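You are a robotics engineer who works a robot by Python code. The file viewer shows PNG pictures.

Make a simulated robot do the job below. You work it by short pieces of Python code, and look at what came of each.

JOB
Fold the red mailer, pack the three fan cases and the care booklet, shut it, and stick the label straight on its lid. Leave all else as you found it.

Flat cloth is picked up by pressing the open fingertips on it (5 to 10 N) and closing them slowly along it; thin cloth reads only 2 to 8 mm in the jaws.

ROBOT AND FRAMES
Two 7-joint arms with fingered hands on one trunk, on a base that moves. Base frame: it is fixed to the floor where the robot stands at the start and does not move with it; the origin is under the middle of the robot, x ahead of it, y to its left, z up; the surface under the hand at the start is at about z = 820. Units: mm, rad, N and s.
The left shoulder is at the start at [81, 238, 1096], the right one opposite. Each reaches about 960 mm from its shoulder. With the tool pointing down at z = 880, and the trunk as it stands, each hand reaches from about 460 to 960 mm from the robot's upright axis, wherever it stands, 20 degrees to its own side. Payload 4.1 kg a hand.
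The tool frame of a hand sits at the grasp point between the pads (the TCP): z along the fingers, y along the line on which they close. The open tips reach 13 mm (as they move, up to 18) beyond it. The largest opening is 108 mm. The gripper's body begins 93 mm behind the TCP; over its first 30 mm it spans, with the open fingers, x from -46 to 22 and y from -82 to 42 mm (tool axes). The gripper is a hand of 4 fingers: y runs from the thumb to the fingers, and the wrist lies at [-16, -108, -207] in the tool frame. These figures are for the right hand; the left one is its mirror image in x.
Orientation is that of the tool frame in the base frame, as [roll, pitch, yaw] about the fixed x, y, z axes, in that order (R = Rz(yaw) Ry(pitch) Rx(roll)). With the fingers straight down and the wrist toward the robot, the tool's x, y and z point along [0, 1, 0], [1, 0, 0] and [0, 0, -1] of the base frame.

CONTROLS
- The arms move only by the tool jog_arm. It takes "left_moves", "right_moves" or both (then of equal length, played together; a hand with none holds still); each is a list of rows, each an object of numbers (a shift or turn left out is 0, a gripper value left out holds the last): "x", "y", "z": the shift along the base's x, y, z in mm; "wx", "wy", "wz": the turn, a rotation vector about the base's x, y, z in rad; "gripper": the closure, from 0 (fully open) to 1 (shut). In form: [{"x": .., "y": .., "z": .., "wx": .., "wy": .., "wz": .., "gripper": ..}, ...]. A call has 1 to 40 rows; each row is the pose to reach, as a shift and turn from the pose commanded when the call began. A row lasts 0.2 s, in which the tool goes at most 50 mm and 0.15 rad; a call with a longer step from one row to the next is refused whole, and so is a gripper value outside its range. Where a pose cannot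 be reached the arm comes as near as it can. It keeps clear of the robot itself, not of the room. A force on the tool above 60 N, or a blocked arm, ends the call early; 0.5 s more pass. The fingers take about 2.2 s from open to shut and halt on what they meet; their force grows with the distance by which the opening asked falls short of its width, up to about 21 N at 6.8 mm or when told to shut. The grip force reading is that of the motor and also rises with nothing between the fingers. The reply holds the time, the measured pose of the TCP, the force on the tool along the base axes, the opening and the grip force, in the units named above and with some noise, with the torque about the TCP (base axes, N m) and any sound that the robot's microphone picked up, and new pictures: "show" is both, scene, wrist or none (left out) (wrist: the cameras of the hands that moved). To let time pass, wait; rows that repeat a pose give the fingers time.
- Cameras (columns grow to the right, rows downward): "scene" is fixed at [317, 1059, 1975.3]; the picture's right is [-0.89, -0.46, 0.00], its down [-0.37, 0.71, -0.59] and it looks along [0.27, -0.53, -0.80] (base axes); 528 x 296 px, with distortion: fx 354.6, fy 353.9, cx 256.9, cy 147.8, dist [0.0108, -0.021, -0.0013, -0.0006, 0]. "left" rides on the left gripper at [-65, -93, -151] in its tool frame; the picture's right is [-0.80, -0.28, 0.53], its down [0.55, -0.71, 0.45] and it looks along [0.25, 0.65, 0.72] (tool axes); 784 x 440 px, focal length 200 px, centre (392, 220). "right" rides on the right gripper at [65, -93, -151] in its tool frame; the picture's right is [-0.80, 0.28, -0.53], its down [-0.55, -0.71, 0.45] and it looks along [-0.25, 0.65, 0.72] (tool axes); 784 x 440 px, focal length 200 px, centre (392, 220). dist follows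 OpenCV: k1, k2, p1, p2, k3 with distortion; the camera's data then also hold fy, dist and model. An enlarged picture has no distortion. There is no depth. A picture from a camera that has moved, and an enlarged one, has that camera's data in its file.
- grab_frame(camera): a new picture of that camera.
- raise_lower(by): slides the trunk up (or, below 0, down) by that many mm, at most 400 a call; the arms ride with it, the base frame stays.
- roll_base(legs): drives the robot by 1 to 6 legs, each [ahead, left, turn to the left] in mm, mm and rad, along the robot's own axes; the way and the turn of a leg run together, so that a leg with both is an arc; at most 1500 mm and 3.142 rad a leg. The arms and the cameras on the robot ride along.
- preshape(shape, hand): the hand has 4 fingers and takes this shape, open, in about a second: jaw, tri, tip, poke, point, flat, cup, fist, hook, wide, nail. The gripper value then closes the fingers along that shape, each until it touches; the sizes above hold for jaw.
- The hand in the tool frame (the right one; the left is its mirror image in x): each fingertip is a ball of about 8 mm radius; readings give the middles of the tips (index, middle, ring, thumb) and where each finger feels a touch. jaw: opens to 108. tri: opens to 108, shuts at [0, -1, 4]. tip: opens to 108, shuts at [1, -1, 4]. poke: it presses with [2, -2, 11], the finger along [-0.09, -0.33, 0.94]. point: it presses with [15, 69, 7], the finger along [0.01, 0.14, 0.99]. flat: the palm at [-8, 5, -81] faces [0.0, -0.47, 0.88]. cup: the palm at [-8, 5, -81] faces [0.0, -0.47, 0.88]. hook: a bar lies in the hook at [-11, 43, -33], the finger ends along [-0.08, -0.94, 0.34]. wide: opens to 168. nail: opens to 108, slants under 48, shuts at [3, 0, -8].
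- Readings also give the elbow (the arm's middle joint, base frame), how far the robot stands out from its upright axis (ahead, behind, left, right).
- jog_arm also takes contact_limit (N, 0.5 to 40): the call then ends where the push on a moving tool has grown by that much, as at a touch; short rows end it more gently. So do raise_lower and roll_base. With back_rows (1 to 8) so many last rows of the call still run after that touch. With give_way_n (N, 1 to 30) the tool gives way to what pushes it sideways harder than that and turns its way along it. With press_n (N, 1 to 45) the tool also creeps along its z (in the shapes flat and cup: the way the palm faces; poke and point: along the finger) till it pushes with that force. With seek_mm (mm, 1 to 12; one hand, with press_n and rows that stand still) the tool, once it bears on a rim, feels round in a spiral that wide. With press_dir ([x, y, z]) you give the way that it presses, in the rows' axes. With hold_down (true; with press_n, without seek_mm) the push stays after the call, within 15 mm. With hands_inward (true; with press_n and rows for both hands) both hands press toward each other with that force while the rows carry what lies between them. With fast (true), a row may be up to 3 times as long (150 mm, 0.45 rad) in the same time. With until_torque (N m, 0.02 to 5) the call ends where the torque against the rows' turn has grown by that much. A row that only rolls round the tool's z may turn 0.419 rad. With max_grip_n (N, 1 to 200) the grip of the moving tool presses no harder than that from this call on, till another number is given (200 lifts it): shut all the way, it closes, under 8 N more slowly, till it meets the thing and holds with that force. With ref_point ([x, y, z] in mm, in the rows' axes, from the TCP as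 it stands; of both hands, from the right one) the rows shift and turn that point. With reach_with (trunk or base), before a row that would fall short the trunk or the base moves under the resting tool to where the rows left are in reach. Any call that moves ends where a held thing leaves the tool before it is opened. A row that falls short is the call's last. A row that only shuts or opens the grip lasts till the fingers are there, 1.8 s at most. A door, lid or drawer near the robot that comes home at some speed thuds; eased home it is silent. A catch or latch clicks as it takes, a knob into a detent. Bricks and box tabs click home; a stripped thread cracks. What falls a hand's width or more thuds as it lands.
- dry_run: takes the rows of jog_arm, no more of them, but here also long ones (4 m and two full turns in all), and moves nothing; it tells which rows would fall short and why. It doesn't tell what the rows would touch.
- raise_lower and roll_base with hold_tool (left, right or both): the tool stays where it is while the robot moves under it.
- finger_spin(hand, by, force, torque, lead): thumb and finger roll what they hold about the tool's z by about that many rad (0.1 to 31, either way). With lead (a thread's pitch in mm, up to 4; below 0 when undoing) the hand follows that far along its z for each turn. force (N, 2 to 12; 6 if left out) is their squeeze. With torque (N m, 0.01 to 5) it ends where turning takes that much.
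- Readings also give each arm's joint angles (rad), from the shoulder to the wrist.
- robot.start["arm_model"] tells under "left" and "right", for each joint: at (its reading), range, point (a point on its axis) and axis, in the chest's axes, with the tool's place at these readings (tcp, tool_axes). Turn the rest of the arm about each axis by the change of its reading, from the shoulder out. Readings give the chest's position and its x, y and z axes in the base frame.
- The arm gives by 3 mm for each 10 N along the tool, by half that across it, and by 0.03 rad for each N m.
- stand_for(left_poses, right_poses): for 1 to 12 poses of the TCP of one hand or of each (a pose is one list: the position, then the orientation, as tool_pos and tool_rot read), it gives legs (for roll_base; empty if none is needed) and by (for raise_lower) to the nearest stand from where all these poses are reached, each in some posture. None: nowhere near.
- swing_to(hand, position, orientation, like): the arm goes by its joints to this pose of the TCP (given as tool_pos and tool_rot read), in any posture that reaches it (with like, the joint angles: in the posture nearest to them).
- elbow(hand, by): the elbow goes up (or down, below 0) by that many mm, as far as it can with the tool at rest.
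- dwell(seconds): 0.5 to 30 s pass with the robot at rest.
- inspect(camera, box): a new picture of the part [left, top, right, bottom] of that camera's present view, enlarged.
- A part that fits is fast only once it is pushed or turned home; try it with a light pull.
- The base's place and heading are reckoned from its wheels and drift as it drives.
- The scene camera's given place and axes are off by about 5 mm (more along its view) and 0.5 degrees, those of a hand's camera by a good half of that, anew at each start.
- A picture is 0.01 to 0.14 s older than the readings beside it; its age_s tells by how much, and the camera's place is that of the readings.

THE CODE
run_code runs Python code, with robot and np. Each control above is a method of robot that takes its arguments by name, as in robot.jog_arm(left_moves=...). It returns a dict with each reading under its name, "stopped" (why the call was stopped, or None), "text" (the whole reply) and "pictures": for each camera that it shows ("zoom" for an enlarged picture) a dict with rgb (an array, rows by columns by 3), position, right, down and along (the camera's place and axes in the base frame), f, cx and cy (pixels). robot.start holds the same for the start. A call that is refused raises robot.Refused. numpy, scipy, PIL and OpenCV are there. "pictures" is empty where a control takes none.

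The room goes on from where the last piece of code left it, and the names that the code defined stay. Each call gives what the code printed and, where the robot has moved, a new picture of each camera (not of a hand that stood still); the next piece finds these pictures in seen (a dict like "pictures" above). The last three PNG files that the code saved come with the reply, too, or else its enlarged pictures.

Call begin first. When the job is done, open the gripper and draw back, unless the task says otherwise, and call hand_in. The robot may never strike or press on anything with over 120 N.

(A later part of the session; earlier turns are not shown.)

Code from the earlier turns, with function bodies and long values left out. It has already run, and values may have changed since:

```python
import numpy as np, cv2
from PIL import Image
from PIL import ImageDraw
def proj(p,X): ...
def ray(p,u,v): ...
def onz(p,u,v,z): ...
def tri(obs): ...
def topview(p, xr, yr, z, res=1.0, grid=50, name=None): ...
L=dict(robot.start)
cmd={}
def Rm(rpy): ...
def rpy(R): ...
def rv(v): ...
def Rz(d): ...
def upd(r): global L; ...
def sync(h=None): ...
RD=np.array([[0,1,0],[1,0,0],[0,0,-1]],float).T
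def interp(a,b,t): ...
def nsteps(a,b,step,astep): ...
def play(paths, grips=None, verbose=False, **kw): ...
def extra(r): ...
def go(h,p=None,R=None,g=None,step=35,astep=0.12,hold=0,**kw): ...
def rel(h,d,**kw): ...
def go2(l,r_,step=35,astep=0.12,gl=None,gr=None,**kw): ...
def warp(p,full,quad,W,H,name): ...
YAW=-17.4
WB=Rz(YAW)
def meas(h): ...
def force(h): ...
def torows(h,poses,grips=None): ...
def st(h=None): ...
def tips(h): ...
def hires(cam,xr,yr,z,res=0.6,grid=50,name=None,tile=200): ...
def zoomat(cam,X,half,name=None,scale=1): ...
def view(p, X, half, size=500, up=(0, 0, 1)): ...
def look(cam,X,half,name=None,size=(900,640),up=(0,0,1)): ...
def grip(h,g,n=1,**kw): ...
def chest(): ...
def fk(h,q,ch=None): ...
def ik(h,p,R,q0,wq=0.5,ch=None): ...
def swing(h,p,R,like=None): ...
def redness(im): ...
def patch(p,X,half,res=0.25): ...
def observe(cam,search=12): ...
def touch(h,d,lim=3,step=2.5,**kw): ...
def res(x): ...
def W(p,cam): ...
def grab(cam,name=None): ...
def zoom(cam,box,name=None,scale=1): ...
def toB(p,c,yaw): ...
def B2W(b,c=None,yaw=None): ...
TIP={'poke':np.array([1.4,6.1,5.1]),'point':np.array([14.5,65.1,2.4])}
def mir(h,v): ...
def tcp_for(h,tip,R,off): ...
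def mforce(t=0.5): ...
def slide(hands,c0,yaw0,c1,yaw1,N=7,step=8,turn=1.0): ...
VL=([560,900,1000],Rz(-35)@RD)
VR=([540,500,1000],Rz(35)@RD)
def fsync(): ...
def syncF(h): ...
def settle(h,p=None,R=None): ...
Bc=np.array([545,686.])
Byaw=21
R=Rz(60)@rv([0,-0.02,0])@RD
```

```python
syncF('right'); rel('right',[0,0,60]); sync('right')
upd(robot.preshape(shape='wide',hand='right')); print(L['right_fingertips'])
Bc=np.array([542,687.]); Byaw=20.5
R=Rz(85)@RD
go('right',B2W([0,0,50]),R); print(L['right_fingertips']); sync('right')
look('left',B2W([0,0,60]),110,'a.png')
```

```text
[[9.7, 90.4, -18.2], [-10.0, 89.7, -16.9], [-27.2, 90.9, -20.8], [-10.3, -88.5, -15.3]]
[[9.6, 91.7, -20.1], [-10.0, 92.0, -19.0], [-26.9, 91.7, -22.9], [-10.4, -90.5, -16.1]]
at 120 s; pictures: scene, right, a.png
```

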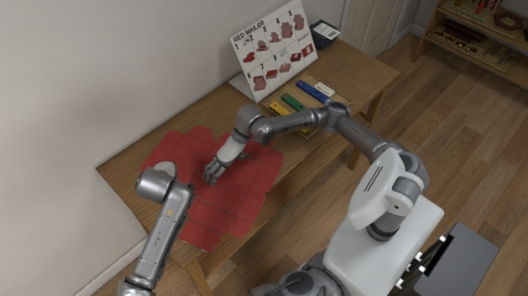

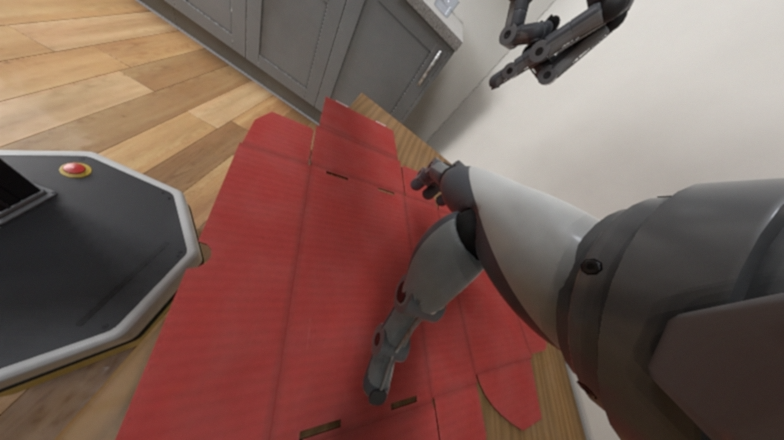

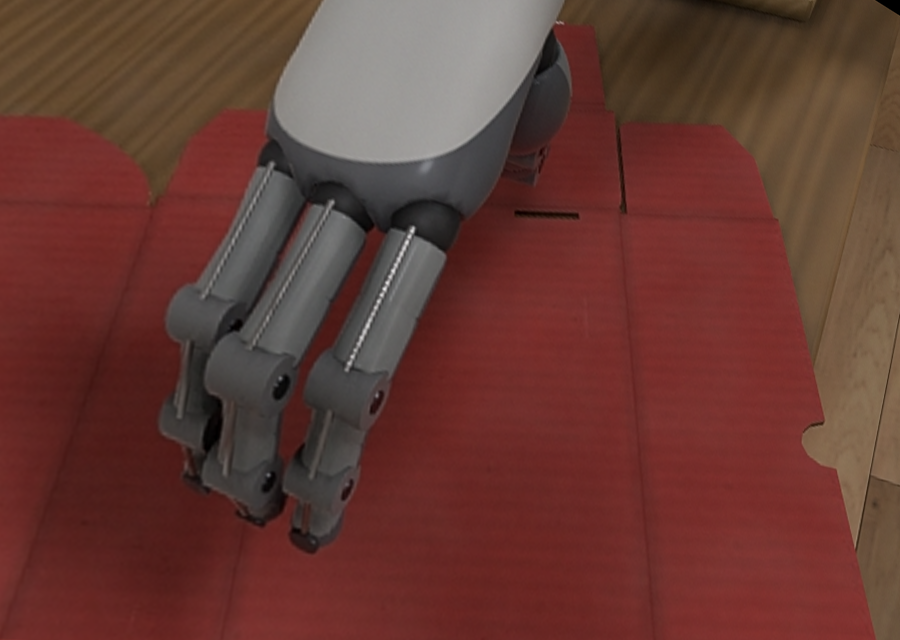

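```python
rel('right',[0,0,40])
upd(robot.preshape(shape='flat',hand='right')); upd(robot.preshape(shape='flat',hand='left')); upd(robot.dwell(seconds=1)); print(L['right_fingertips'],L['left_fingertips']); fsync()
TIP['flat']=np.array([-11,114,-20.])
def Ry(d): return rv([0,np.radians(d),0])
def Rx(d): return rv([np.radians(d),0,0])
Rl=Rz(-15)@Ry(8)@RD; Rr=Rz(40)@Ry(8)@RD
a=tcp_for('left',B2W([30,100,8]),Rl,TIP['flat']); b=tcp_for('right',B2W([0,-100,8]),Rr,TIP['flat'])
go2((a+[0,0,60],Rl),(b+[0,0,60],Rr)); fsync()
go2((a+[0,0,10],Rl),(b+[0,0,10],Rr),step=15); fsync()
for h in('left','right'): touch(h,[0,0,-20],lim=2.5)
r=play({h:[cmd[h]]*4 for h in('left','right')},press_n=5,press_dir=[0,0,-1],verbose=True); st(); print(tips('left'),tips('right'))
```

```text
[[12.2, 103.5, -26.4], [-11.1, 114.7, -20.8], [-35.4, 104.9, -27.0], [14.2, 53.3, -29.6]] [[-11.3, 104.1, -26.7], [11.8, 114.0, -20.7], [36.0, 105.7, -25.2], [-14.1, 55.0, -30.5]]
!! left off by 53.9
!! right off by 24.6
   >> left hand out of reach, approached as far as the arm can: row 6 (row 6: joint 4, 6 at its end (1 is at the shoulder); short by 26.0 mm and 0.052 rad) | left joints allow a turn about the tool's z of: [4.189, 0.0] | right joints allow a turn about the tool's z of: [2.094, -3.84]
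!! left off by 84.9
!! right off by 51.3
   >> left hand out of reach, approached as far as the arm can: row 1 (row 1: joint 4, 6 at its end (1 is at the shoulder); short by 7.0 mm and 0.0 rad) | left joints allow a turn about the tool's z of: [4.189, 0.0] | right joints allow a turn about the tool's z of: [2.967, -3.84]
   >> left_mean force: [0.32, 0.14, -0.01] | right_mean force: [-0.13, -0.02, 0.29] | left joints allow a turn about the tool's z of: [4.189, 0.0] | right joints allow a turn about the tool's z of: [1.92, -3.84]
left t 132.3 pos [460.2 831.6 882.1] y [ 0.93 -0.34 -0.11] z [-0.1   0.04 -0.99] F [-1.4  0.3 -0.4] gap 0.0 gf 0.1 stop None
right t 132.3 pos [489.4 547.8 853. ] y [ 0.7   0.71 -0.12] z [-0.09 -0.08 -0.99] F [-0.1 -0.4  0.2] gap 0.0 gf 0.1 stop None
[[556.27 784.47 897.16]
 [573.32 803.25 890.04]
 [573.83 828.41 895.44]
 [509.87 798.44 906.36]] [[555.13 631.77 866.65]
 [579.   622.89 859.52]
 [590.07 599.4  866.65]
 [519.07 597.9  875.99]]
at 132 s; pictures: scene, right, left
```

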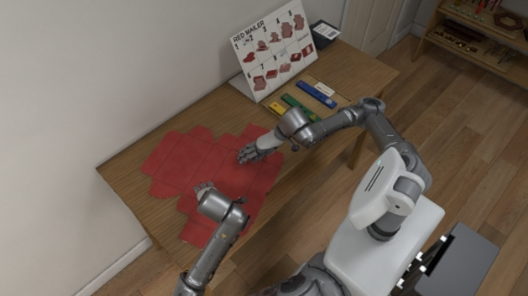

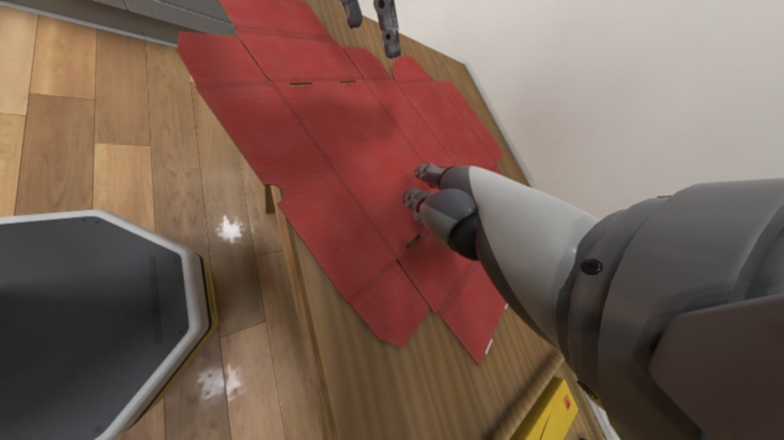

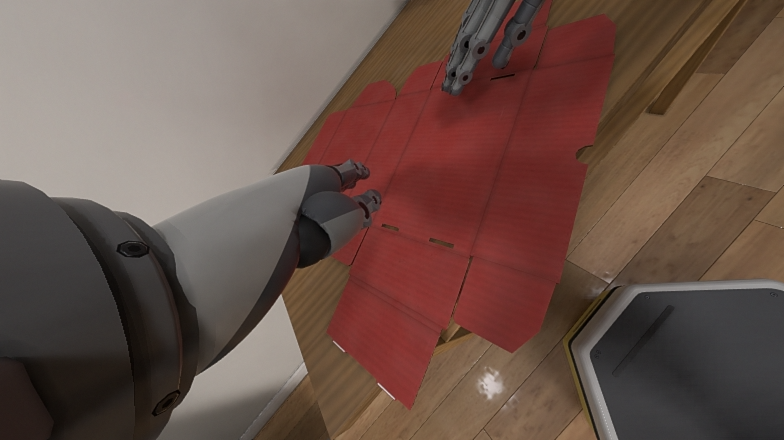

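```python
class Halt(Exception): pass
def play(paths,grips=None,verbose=False,tol=8,**kw):
    n=len(next(iter(paths.values()))); r=None
    for i in range(0,n,40):
        args={h+'_moves':torows(h,P[i:i+40],None if not grips or h not in grips else grips[h][i:i+40]) for h,P in paths.items()}
        r=upd(robot.jog_arm(**args,**kw)); bad=None
        if 'out of reach' in r['text']: bad='reach'
        for h,P in paths.items():
            tgt=P[i:i+40][-1]; tgt=(np.array(tgt[0],float),tgt[1])
            err=np.linalg.norm(meas(h)[0]-tgt[0])
            if r['stopped'] or kw.get('press_n') or kw.get('give_way_n') or bad: syncF(h)
            else:
                cmd[h]=tgt
                if err>tol+0.3*np.linalg.norm(force(h)): bad='%s off by %.1f'%(h,err); syncF(h)
        if r['stopped'] and not(kw.get('contact_limit') and 'as much as was asked' in r['stopped']): bad=r['stopped']
        if verbose or bad or 'sound' in r['text'] or 'heard' in r['text']: print('   >>',extra(r))
        if bad: raise Halt(bad)
        if r['stopped']: break
    return r
def extra(r):
    keys=[k for k in robot.start.keys()]
    return ' | '.join(l for l in r['text'].split('\n') if l.split(':')[0] not in keys and 'joints allow' not in l)
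def roll(dx,dy,turn=0,**kw):
    hd=L['robot x, y, heading'][2]-np.radians(YAW); d=rv([0,0,-hd])@np.array([dx,dy,0.])
    r=upd(robot.roll_base(legs=[[float(d[0]),float(d[1]),float(np.radians(turn))]],**kw)); sync()
    b=L['robot x, y, heading']; print('base',WB.T@np.array([b[0],b[1],0]),np.degrees(b[2])-YAW,r['stopped'],extra(r)); return r
sync(); go2((cmd['left'][0]+[20,0,50],None),(cmd['right'][0]+[0,0,70],None))
roll(-130,30)
go2((a+[0,0,60],Rl),(b+[0,0,60],Rr)); fsync()
go2((a+[0,0,10],Rl),(b+[0,0,10],Rr),step=15); fsync()
for h in('left','right'): touch(h,[0,0,-20],lim=2.5)
r=play({h:[cmd[h]]*4 for h in('left','right')},press_n=5,press_dir=[0,0,-1],verbose=True); st(); print(tips('left'),tips('right'))
```

```text
base [-161.58  679.47    0.  ] 1.7009564134154402 None 
   >> left_mean force: [-0.64, 0.53, 2.86] | left_touch: [-, [11.5, 115.6, -15.9], -, -] | right_mean force: [0.63, -0.49, 3.48] | right_touch: [-, [-11.2, 115.5, -16.6], -, -]
left t 144.2 pos [422.8 808.8 820.8] y [ 0.96 -0.26 -0.13] z [-0.12  0.03 -0.99] F [-0.7 -0.3  3. ] gap 0.0 gf 0.2 stop None
right t 144.2 pos [479.1 528.  821.4] y [ 0.76  0.64 -0.13] z [-0.1  -0.08 -0.99] F [1.  0.1 3.4] gap 0.0 gf 0.0 stop None
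[[522.74 770.01 834.06]
 [539.   789.94 827.63]
 [536.48 815.29 832.27]
 [475.48 779.96 844.08]] [[552.75 605.28 834.43]
 [576.32 595.25 828.77]
 [584.35 569.66 834.8 ]
 [513.54 575.19 843.99]]
at 144 s; pictures: scene, right, left
```

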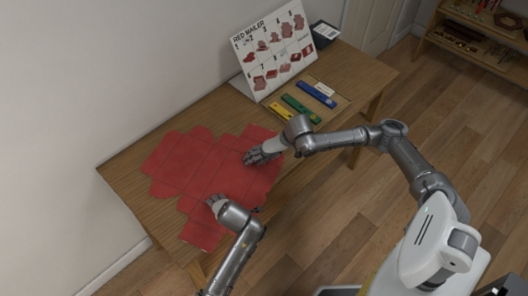

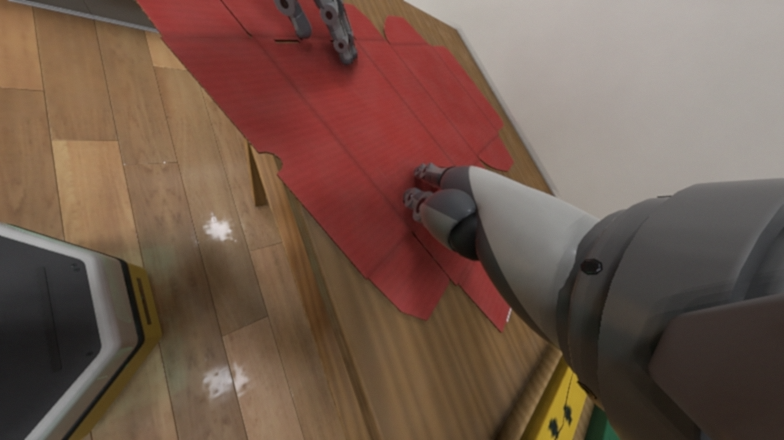

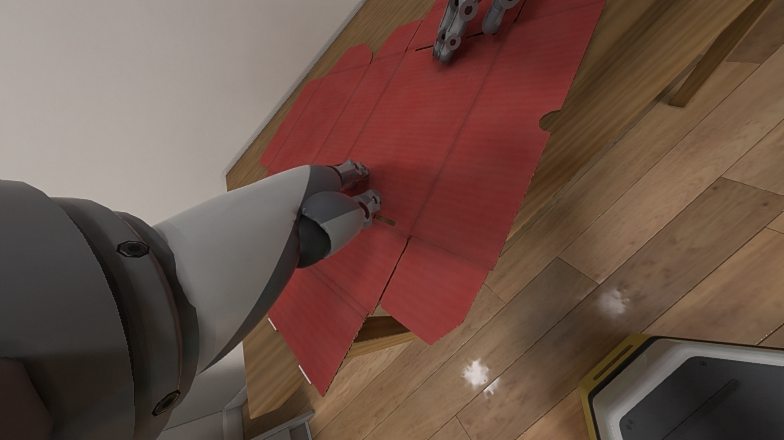

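```python
def slide(hands,c0,yaw0,c1,yaw1,N=7,step=8,turn=1.0,fi=0):
    c0=np.r_[c0,0]; c1=np.r_[c1,0]
    n=int(max(np.linalg.norm(c1-c0)/step,abs(yaw1-yaw0)/2,2))+1; paths={}
    for h in hands:
        p,R=cmd[h]; tp=np.array(L[h+'_fingertips'][fi]); t0=p+R@tp; P=[]
        for i in range(1,n+1):
            t=i/n; Q=Rz((yaw1-yaw0)*t); Rn=Rz((yaw1-yaw0)*t*turn)@R
            P.append((c0+(c1-c0)*t+Q@(t0-c0)-Rn@tp,Rn))
        paths[h]=P
    return play(paths,press_n=N,press_dir=[0,0,-1],verbose=True)
r=slide(['left','right'],Bc,Byaw,[505,705],0,N=5,step=5,turn=0.5,fi=1); st()
topview(grab('scene'),(300,960),(330,1050),822,0.7,50,'a.png')
```

```text
>> left_touch: [-, [12.1, 115.7, -15.8], -, -] | right_touch: [-, [-10.8, 114.4, -16.1], -, -]
left t 147.0 pos [426.4 840.  820.6] y [ 0.89 -0.43 -0.12] z [-0.11  0.05 -0.99] F [ 0.2 -2.4  6.2] gap 0.0 gf 0.0 stop None
right t 147.0 pos [398.9 558.6 821.5] y [ 0.86  0.49 -0.12] z [-0.11 -0.06 -0.99] F [ 2.  -0.6  6.1] gap 0.0 gf 0.1 stop None
at 147 s; pictures: scene, right, left, a.png
```

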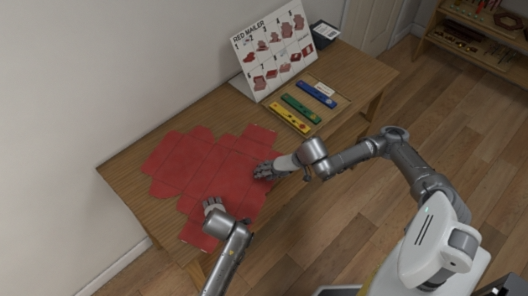

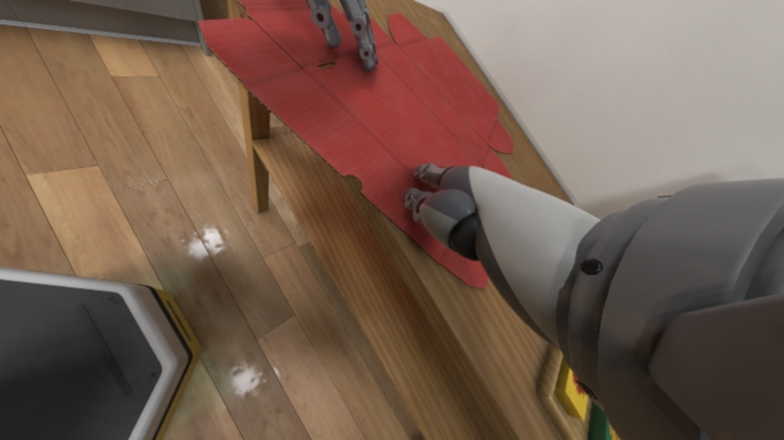

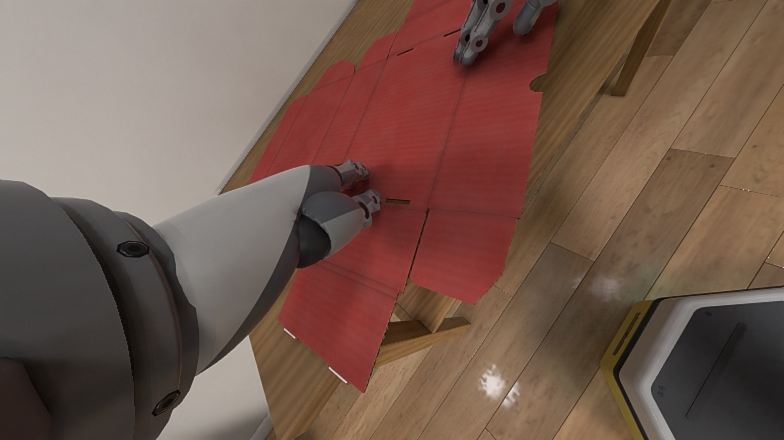

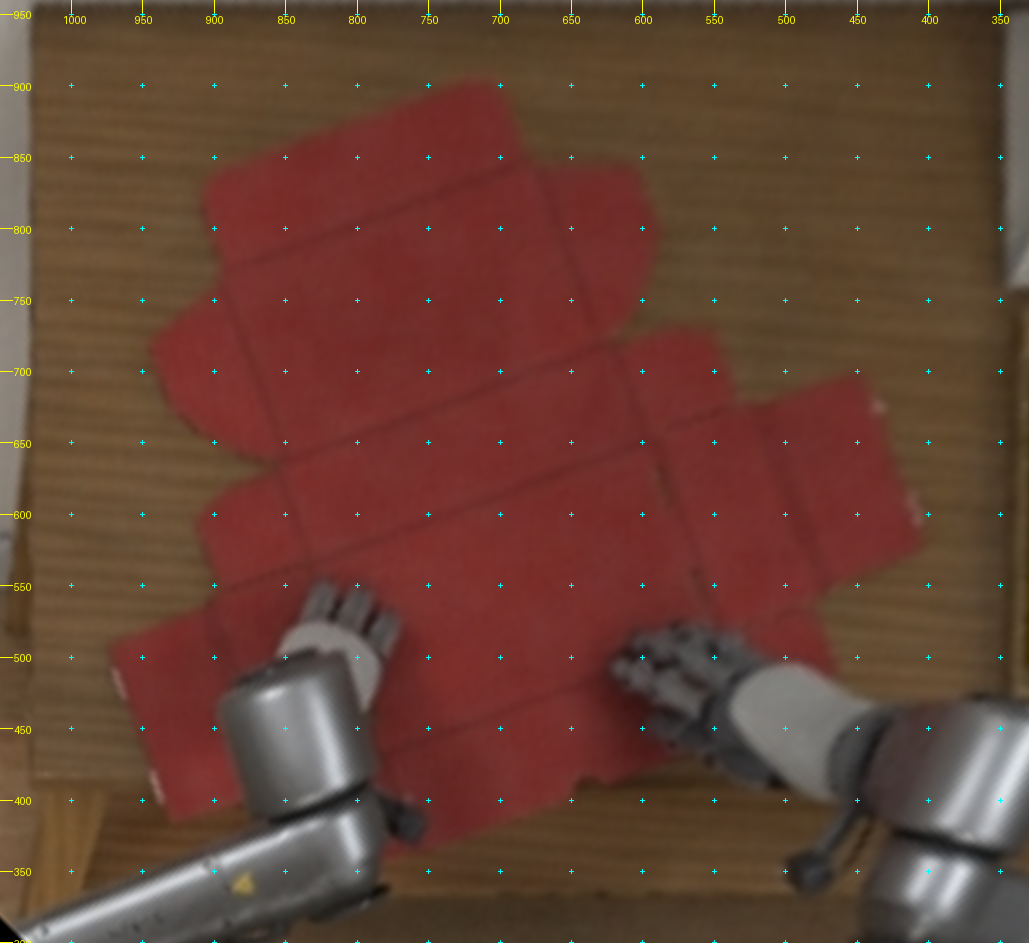

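```python
go2((cmd['left'][0]+[0,0,70],None),(cmd['right'][0]+[0,0,70],None)); fsync()
upd(robot.preshape(shape='poke',hand='right'))
VL=([460,900,960],Rz(-25)@RD); VR=([520,500,1000],Rz(35)@RD)
go2(VL,VR); fsync()
# panel: parent, hinge point, hinge axis (positive folds up), polygon
PAN={}
PAN['base']=(None,None,None,[(-72,-128.7),(72,-128.7),(72,128.7),(-72,128.7)])
PAN['F']=('base',(-72,0),(0,1),[(-72,-126),(-72,126),(-145.5,126),(-145.5,13),(-135,8),(-133,0),(-135,-8),(-145.5,-13),(-145.5,-126)])
PAN['K']=('base',(72,0),(0,-1),[(72,-126),(72,126),(145,126),(145,-126)])
PAN['lid']=('K',(145,0),(0,-1),[(145,-117.5),(145,117.5),(285.5,117.5),(285.5,-117.5)])
PAN['tuck']=('lid',(285.5,0),(0,-1),[(285.5,-116),(285.5,116),(332,116),(344,110),(351,96),(351,-96),(344,-110),(332,-116)])
for s,n in((1,'L'),(-1,'R')):
    PAN['eF'+n]=('F',(0,s*126),(s,0),[(-75.5,s*126),(-75.5,s*190),(-79,s*193.5),(-128,s*193.5),(-141,s*169),(-143.5,s*126)])
    PAN['eK'+n]=('K',(0,s*126),(s,0),[(75,s*126),(75,s*190),(78.5,s*193.5),(127,s*193.5),(140,s*169),(143,s*126)])
    PAN['S'+n]=('base',(0,s*128.7),(s,0),[(-73,s*128.7),(73,s*128.7),(73,s*202.7),(-73,s*202.7)])
    PAN['sp'+n]=('S'+n,(0,s*202.7),(s,0),[(-69,s*202.7),(69,s*202.7),(69,s*209),(-69,s*209)])
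    PAN['I'+n]=('sp'+n,(0,s*209),(s,0),[(-69,s*209),(69,s*209),(66,s*280.3),(51,s*280.3),(49,s*283),(27,s*283),(25,s*280.3),(-25,s*280.3),(-27,s*283),(-49,s*283),(-51,s*280.3),(-66,s*280.3)])
    PAN['d'+n]=('lid',(0,s*117.5),(s,0),[(147.5,s*117.5),(149,s*130),(156,s*145),(175,s*162),(206,s*181.5),(255,s*181.5),(281,s*117.5)])
ANG={k:0. for k in PAN}
def panT(k,ang=None):
    ang=ang or ANG
    par,hp,ax,_=PAN[k]
    if par is None: return Rz(Byaw),np.r_[Bc,821.2]
    R,t=panT(par,ang); Q=rv(np.radians(ang[k])*np.r_[ax,0]); hp=np.r_[hp,0.]
    return R@Q, t+R@(hp-Q@hp)
def PP(k,x,y,z=0,**over):
    R,t=panT(k,{**ANG,**over}); return R@np.array([x,y,z],float)+t
def overlay(p,name=None,col=(0,255,0),scale=1,pts=(),only=None):
    I=Image.fromarray(p['rgb']); 
    if scale!=1: I=I.resize((int(I.width*scale),int(I.height*scale)),Image.LANCZOS)
    d=ImageDraw.Draw(I)
    for k in (only or PAN):
        P=np.array([PP(k,*q) for q in PAN[k][3]]); P=np.vstack([P,P[:1]])
        for A,B_ in zip(P[:-1],P[1:]):
            n=max(2,int(np.linalg.norm(A-B_)/4)); 
            for u,v in (proj(p,np.linspace(A,B_,n))+0.5)*scale-0.5: d.rectangle([u-0.4,v-0.4,u+0.4,v+0.4],fill=col)
    for X in pts:
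        u,v=proj(p,X)*scale; d.ellipse([u-3,v-3,u+3,v+3],outline=(255,255,0))
    if name: I.save(name)
    return I
SLOTS=[(38,122),(-38,122),(38,-122),(-38,-122)]
def locate(cam,which=(0,1,2,3),search=12,setit=True,dbg=None):
    global Bc,Byaw
    A=[];Bq=[];ims=[]
    for i in which:
        X=B2W([*SLOTS[i],0]); u,v=proj(grab(cam),X)
        if not(5<u<779 and 5<v<435): continue
        p=zoomat(cam,X,40+search); pb=toB(p,Bc,Byaw); im,ok=patch(pb,np.array([*SLOTS[i],821.6]),20+search); ims.append(im)
        T=np.ones((161,57),np.float32); T[80-60:80+61,28-9:28+10]=0; T=cv2.GaussianBlur(T,(0,0),1.5)
        M=cv2.matchTemplate(redness(im),T,cv2.TM_CCOEFF_NORMED); _,sc,_,(a,b)=cv2.minMaxLoc(M); c=(im.shape[0]-1)/2
        d=np.array([(c-(b+80))*0.25,(c-(a+28))*0.25]); print(' slot',i,round(sc,2),d)
        if sc>0.6: A.append(SLOTS[i]); Bq.append(B2W([*(np.array(SLOTS[i])+d),0])[:2])
    if dbg: Image.fromarray(np.hstack(ims)).save(dbg)
    if len(A)>=2:
        A=np.array(A,float);Bq=np.array(Bq); a=A-A.mean(0); b=Bq-Bq.mean(0)
        th=np.degrees(np.arctan2((a[:,0]*b[:,1]-a[:,1]*b[:,0]).sum(),(a*b).sum())); c=Bq.mean(0)-Rz(th)[:2,:2]@A.mean(0)
        print(cam,'->',c,round(th,2))
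        if setit: Bc,Byaw=c,th
locate('right'); locate('left')
overlay(look('left',B2W([60,0,0]),260),'a.png'); overlay(look('scene',B2W([60,0,0]),260),'b.png')
```

```text
slot 0 0.93 [2. 3.]
 slot 1 0.95 [1.75 3.75]
 slot 2 0.96 [-0.5   1.75]
 slot 3 0.98 [-0.5  2.5]
right -> [541.68 689.82] 19.94
 slot 0 0.97 [-4.75  2.  ]
 slot 1 0.97 [-4.    1.75]
 slot 2 0.94 [-4.5   2.75]
 slot 3 0.96 [-4.   2.5]
left -> [536.86 690.46] 19.99
at 151 s; pictures: scene, right, left, a.png, b.png
```

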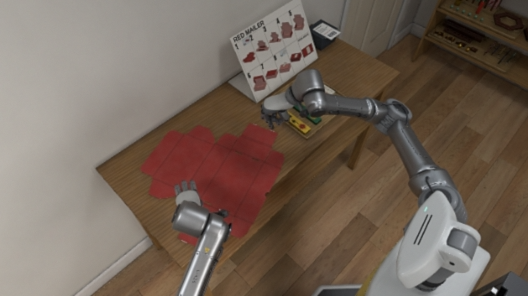

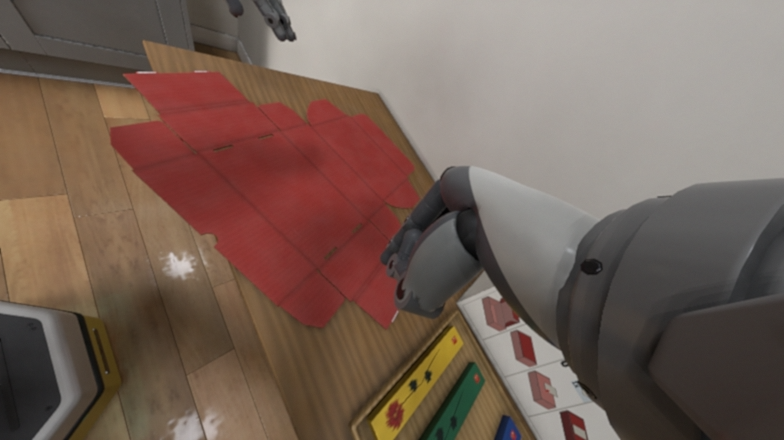

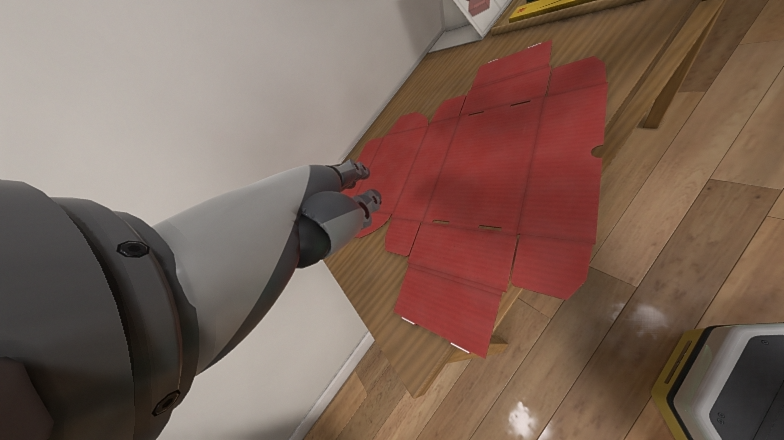

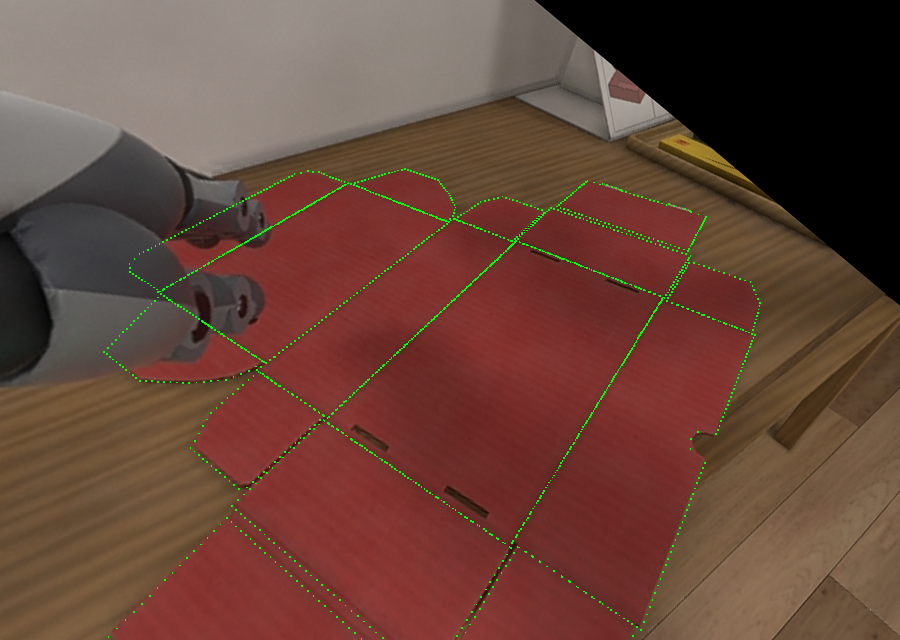

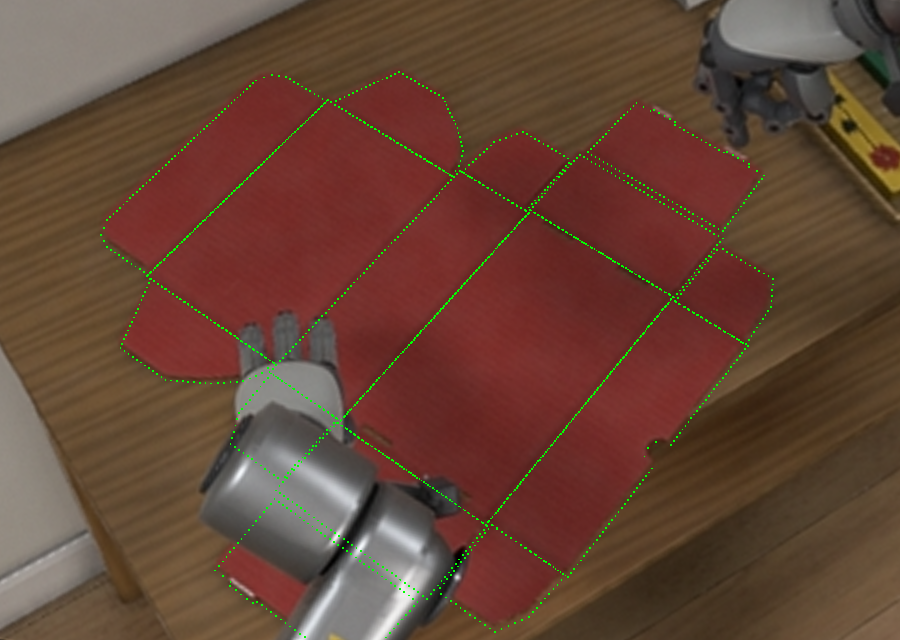

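```python
def dry(paths):
    try:
        r=robot.dry_run(**{h+'_moves':torows(h,P) for h,P in paths.items()}); print('dry:',r['text'][:600])
    except robot.Refused as e: print('dry refused',e)
def press(h,N=8,hold=True):
    fsync(); touch(h,[0,0,-22],lim=2.5)
    r=play({h:[cmd[h]]*4},press_n=N,press_dir=[0,0,-1],hold_down=hold); st(h)
Bc=np.array([538.5,690.3]); Byaw=20
Rr=Rz(95)@RD; b=tcp_for('right',B2W([-30,-50,8]),Rr,TIP['poke'])
def flatpose(th,r=55,by=92,yaw=8,tilt=None):
    tilt=np.interp(th,[0,90,150],[26,8,-15]) if tilt is None else tilt
    R=Rz(yaw)@Ry(-tilt)@RD
    return tcp_for('left',PP('F',-72-r,by,-8,F=th),R,TIP['flat']),R
p0,R0=flatpose(-18)
dry({'left':[(p0+[-60,0,100],R0),(p0+[-60,0,0],R0),(p0,R0)]+[flatpose(t) for t in range(0,151,15)]})
dry({'right':[(b+[0,0,60],Rr),(b,Rr)]})
print(p0)
```

```text
dry: left hand would fall short: row 10, 11, 12, 13, 14 (row 10: the arm would meet the robot's body; short by 13.0 mm and 0.035 rad; another posture of the arm reaches the last pose; with reach_with the robot looks for a place from which the rows are in reach)
left fingertips at the last pose, as now bent (base frame): [[677.0, 565.0, 865.0], [689.0, 588.0, 857.0], [685.0, 613.0, 864.0], [630.0, 571.0, 881.0]]
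dry: every row is in reach
right fingertips at the last pose, as now bent (base frame): [[692.0, 440.0, 831.0], [703.0, 432.0, 884.0], [719.0, 425.0, 894.0], [688.0, 437.0, 878.0]]
[301.29 711.15 728.65]
at 151 s; pictures: scene
```

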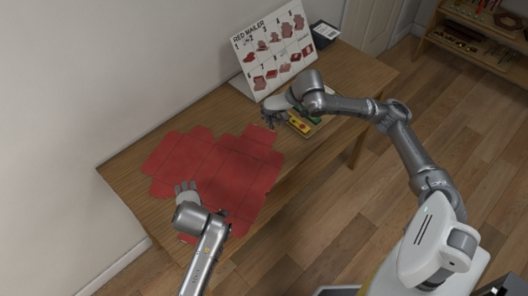

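```python
print(L['left_elbow'],L['left_joint angles'])
for yaw in (-5,-15):
    p0,R0=flatpose(-18,yaw=yaw,by=88)
    dry({'left':[(p0+[-60,0,150],R0),(p0+[-60,0,0],R0),(p0,R0)]+[flatpose(t,yaw=yaw,by=88) for t in range(0,151,15)]})
```

```text
[523.6, 1091.1, 1010.1] [0.927, 0.99, -0.571, 2.155, 1.1, -1.501, 0.675]
dry: left hand would fall short: row 1, 2, 11, 12, 13, 14 (row 1: joint 4, 6 at its end (1 is at the shoulder); short by 163.0 mm and 0.314 rad; another posture of the arm reaches the last pose; with reach_with the robot looks for a place from which the rows are in reach)
left fingertips at the last pose, as now bent (base frame): [[672.0, 565.0, 865.0], [689.0, 584.0, 857.0], [691.0, 609.0, 864.0], [628.0, 581.0, 881.0]]
dry: left hand would fall short: row 1, 2, 3, 7 (row 1: joint 3, 4 at its end (1 is at the shoulder); short by 142.0 mm and 0.244 rad; another posture of the arm reaches the last pose; with reach_with the robot looks for a place from which the rows are in reach)
left fingertips at the last pose, as now bent (base frame): [[669.0, 568.0, 865.0], [689.0, 583.0, 857.0], [696.0, 608.0, 864.0], [628.0, 591.0, 881.0]]
at 151 s; pictures: scene
```

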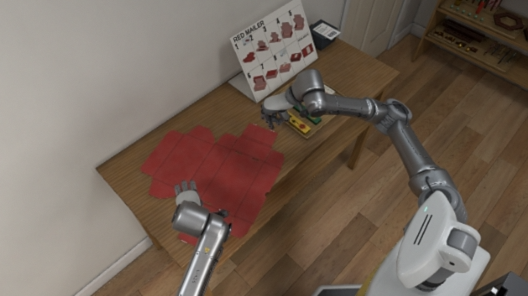

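```python
def lift(by,**kw):
    r=upd(robot.raise_lower(by=by,**kw)); sync(); print('trunk',L['chest position'][2],r['stopped']); return r
lift(120); roll(-50,-60)
for yaw in (0,-12):
    p0,R0=flatpose(-18,yaw=yaw,by=88)
    dry({'left':[(p0+[-10,60,150],R0),(p0+[-30,30,0],R0),(p0,R0)]+[flatpose(t,yaw=yaw,by=88) for t in range(0,151,15)]})
Rr=Rz(75)@RD; b=tcp_for('right',B2W([-30,-50,8]),Rr,TIP['poke'])
dry({'right':[(b+[0,0,60],Rr),(b,Rr),(b+[70,20,0],Rr)]})
```

```text
trunk 1206.0 None
base [-209.63  619.77    0.  ] 1.4144775158500291 None 
dry: every row is in reach
left fingertips at the last pose, as now bent (base frame): [[671.0, 564.0, 865.0], [686.0, 584.0, 858.0], [687.0, 610.0, 865.0], [626.0, 576.0, 882.0]]
dry: every row is in reach
left fingertips at the last pose, as now bent (base frame): [[667.0, 568.0, 865.0], [687.0, 584.0, 858.0], [692.0, 609.0, 865.0], [625.0, 589.0, 882.0]]
dry: right hand would fall short: row 3 (row 3: the arm is stretched; short by 6.0 mm and 0.0 rad; the last pose is in reach with the trunk moved by -50.0 mm; with reach_with the robot looks for a place from which the rows are in reach)
right fingertips at the last pose, as now bent (base frame): [[759.0, 440.0, 832.0], [767.0, 430.0, 885.0], [779.0, 418.0, 895.0], [754.0, 439.0, 879.0]]
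at 154 s; pictures: scene, right, left
```

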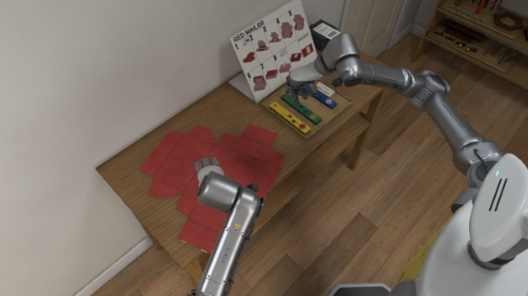

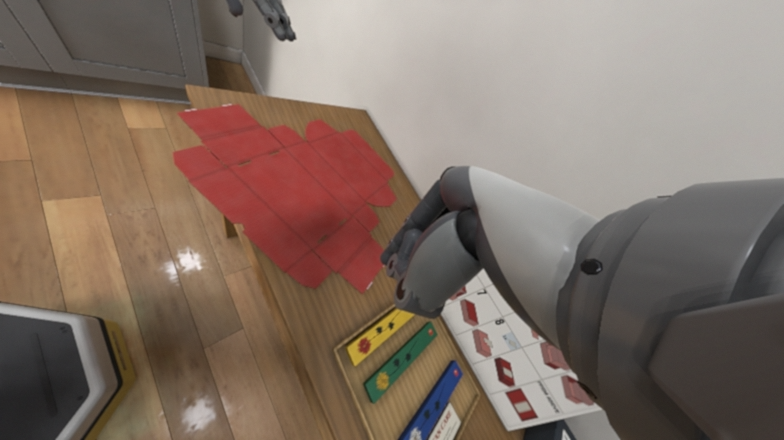

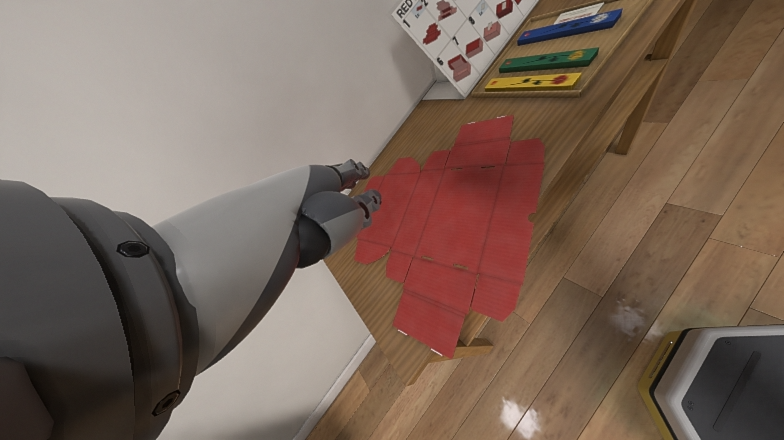

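```python
locate('left',which=(0,1,2,3)); 
b=tcp_for('right',B2W([-30,-50,8]),Rr,TIP['poke'])
p0,R0=flatpose(-18,yaw=-5,by=88)
dry({'left':[(p0+[-55,0,150],R0),(p0+[-55,0,0],R0),(p0,R0)]})
go('right',b+[0,0,60],Rr); go('right',b+[0,0,10],Rr,step=15); press('right',8)
go('left',p0+[-55,0,150],R0); go('left',p0+[-55,0,0],R0,step=15,contact_limit=5); print(tips('left')); st()
look('right',B2W([-110,90,0]),130,'a.png')
```

```text
slot 0 0.97 [-0.75  0.  ]
 slot 1 0.97 [-0.25 -0.25]
 slot 2 0.93 [-0.25  0.  ]
 slot 3 0.92 [ 0.25 -0.25]
left -> [538.31 690.1 ] 20.12
dry: every row is in reach
left fingertips at the last pose, as now bent (base frame): [[572.0, 562.0, 799.0], [592.0, 580.0, 799.0], [592.0, 606.0, 799.0], [529.0, 578.0, 780.0]]
right t 161.7 pos [525.8 626.4 836. ] y [0.26 0.97 0.01] z [ 0.    0.01 -1.  ] F [0.3 1.1 6.8] gap 0.0 gf 0.0 stop None
[[322.84 707.98 798.12]
 [335.68 730.05 797.61]
 [329.05 754.92 797.58]
 [277.05 709.21 779.83]]
left t 170.6 pos [242.6 726.5 728.2] y [ 0.89 -0.08  0.44] z [ 0.44 -0.04 -0.9 ] F [ 0.7  0.  -0.5] gap 0.0 gf 0.0 stop None
right t 170.6 pos [524.8 625.5 831.5] y [0.26 0.97 0.01] z [-0.    0.01 -1.  ] F [-1.3 -0.3  8.3] gap 0.0 gf 0.1 stop None
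at 171 s; pictures: scene, right, left, a.png
```

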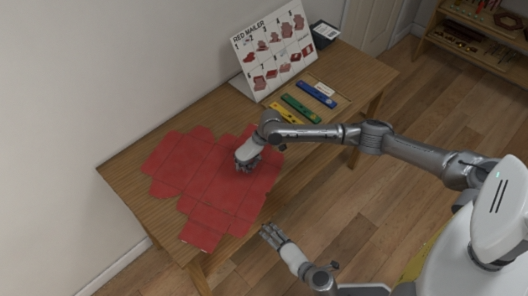

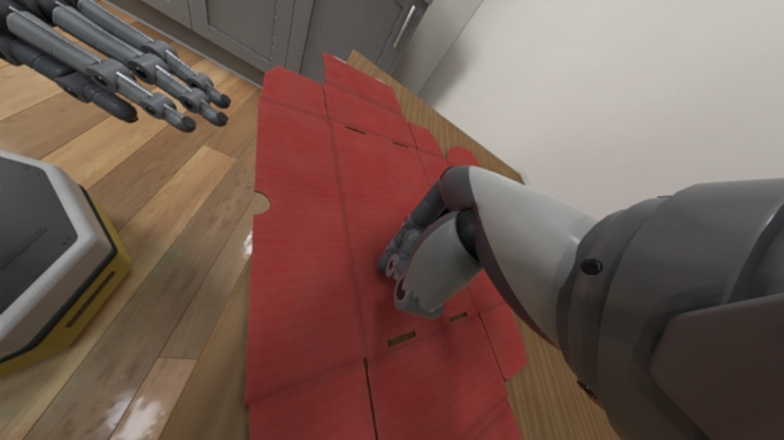

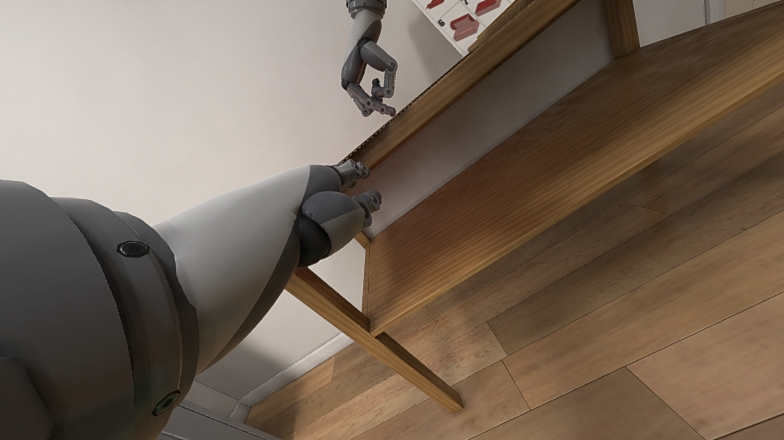

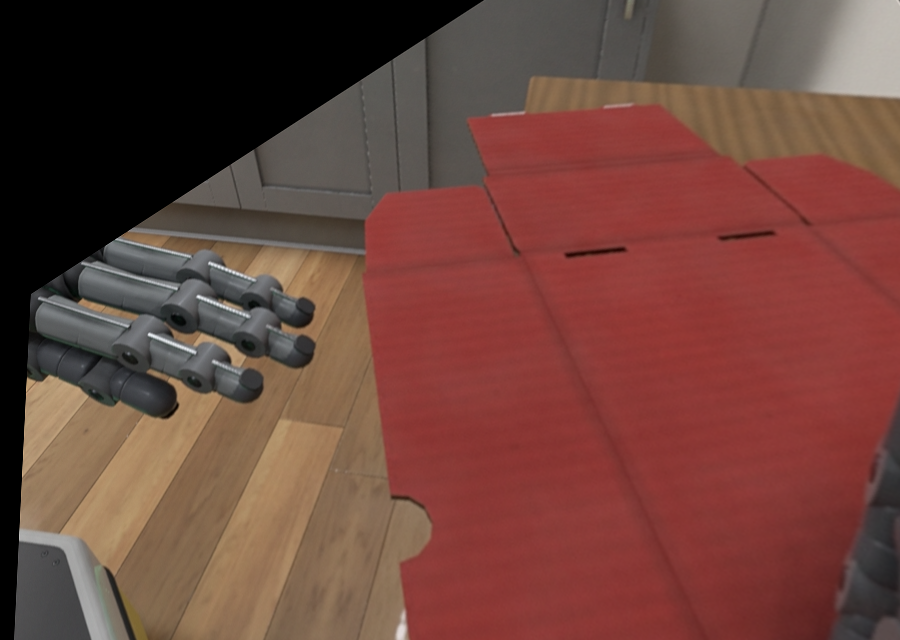

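```python
print(L['right_fingertips'][0])
go('left',p0,R0,step=10,contact_limit=4); f0=mforce(1)['left']; print(f0)
for th in (0,15,30,45):
    play({'left':[flatpose(t,yaw=-5,by=88) for t in np.linspace(th-12,th,3)]}); f=mforce(1); print(th,f['left']-f0,f['right'],extra(L))
ANG['F']=45
overlay(look('right',B2W([-90,90,20]),130),'a.png')
```

```text
[3.3, -8.1, -1.5]
[ 0.18 -0.16  0.35]
0 [-0.22  0.2  -2.22] [-0.31 -0.79  7.59] left_mean force: [-0.03, 0.05, -1.87] | left_touch: [-, -, [36.2, 95.9, -46.8], -] | right_mean force: [-0.53, -0.66, 7.59] | right_still pressing with: 8 | right_touch: [[7.4, -7.9, 8.1], -, -, -]
15 [-1.26  0.19 -3.43] [1.26 0.42 9.  ] left_mean force: [-1.02, 0.35, -3.08] | left_touch: [-, [13.0, 109.6, -45.1], [35.7, 101.0, -49.9], -] | right_mean force: [1.33, 0.02, 9.0] | right_still pressing with: 8 | right_touch: [[7.0, -8.1, 8.2], -, -, -]
30 [-1.46 -0.24 -3.97] [1.65 0.44 8.69] left_mean force: [-1.34, 0.0, -3.62] | left_touch: [-, [11.6, 107.5, -40.9], [36.0, 97.5, -46.5], -] | right_mean force: [1.71, -0.07, 8.69] | right_still pressing with: 8 | right_touch: [[6.8, -7.2, 8.3], -, -, -]
45 [-3.02  1.09 -4.6 ] [ 3.49 -0.16  8.63] left_mean force: [-2.44, 1.73, -4.25] | left_touch: [-, [12.6, 108.8, -42.4], [35.9, 98.5, -45.8], -] | right_mean force: [3.28, -1.2, 8.63] | right_still pressing with: 8 | right_touch: [[6.8, -5.8, 8.3], -, -, -]
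at 183 s; pictures: scene, right, left, a.png
```

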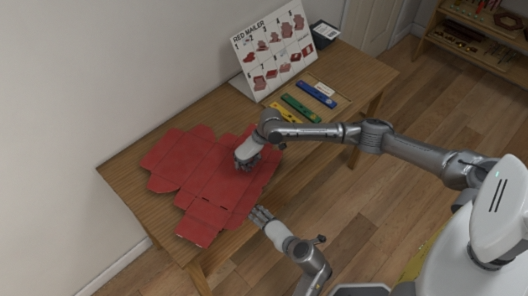

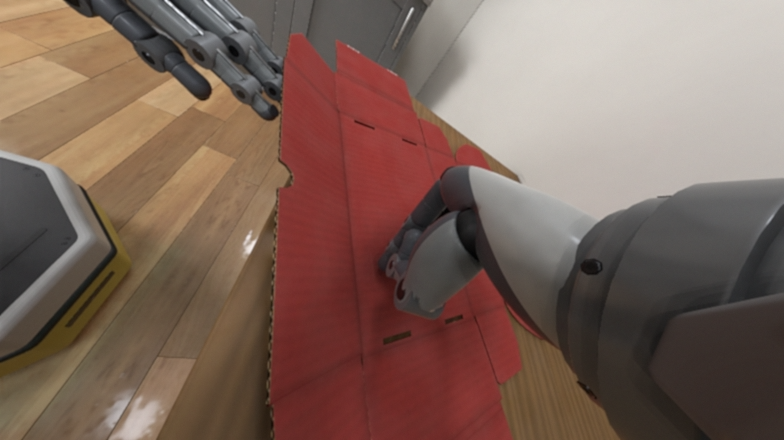

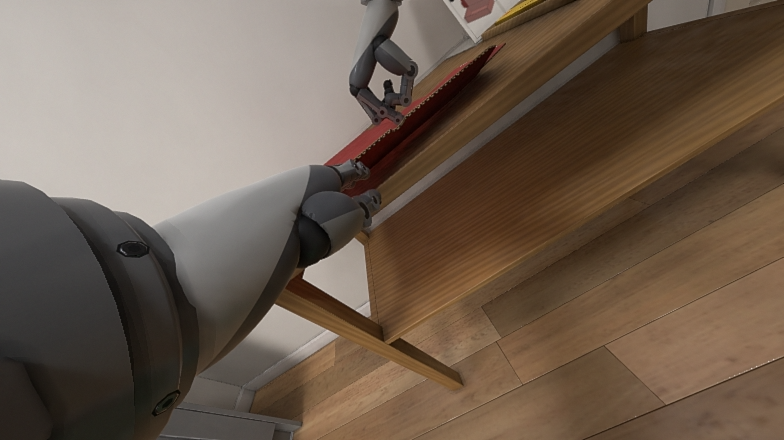

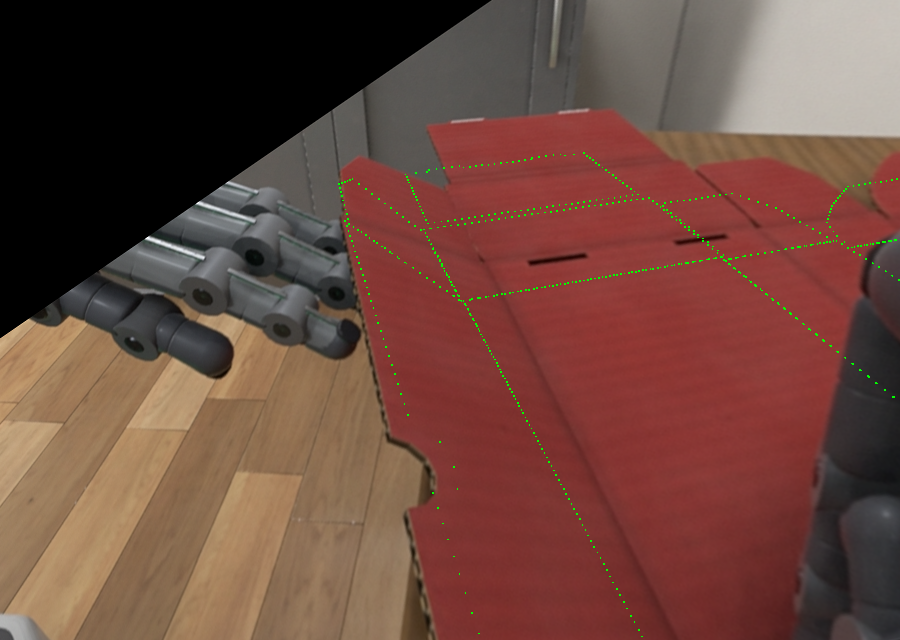

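```python
play({'left':[flatpose(t,yaw=-5,by=88) for t in np.linspace(40,-18,10)]}); rel('left',[-45,0,0],step=12)
syncF('right'); rel('right',[0,0,60],step=15); sync('right'); ANG['F']=0
upd(robot.preshape(shape='jaw',hand='right'))
locate('right',search=20)
overlay(look('right',B2W([-90,90,10]),110),'a.png')
```

```text
slot 0 0.87 [10.75 -1.25]
 slot 1 0.88 [10.5   1.75]
 slot 2 0.94 [ 1.25 -3.  ]
 slot 3 0.61 [0.75 0.25]
right -> [543.96 691.57] 17.87
at 189 s; pictures: scene, right, left, a.png
```

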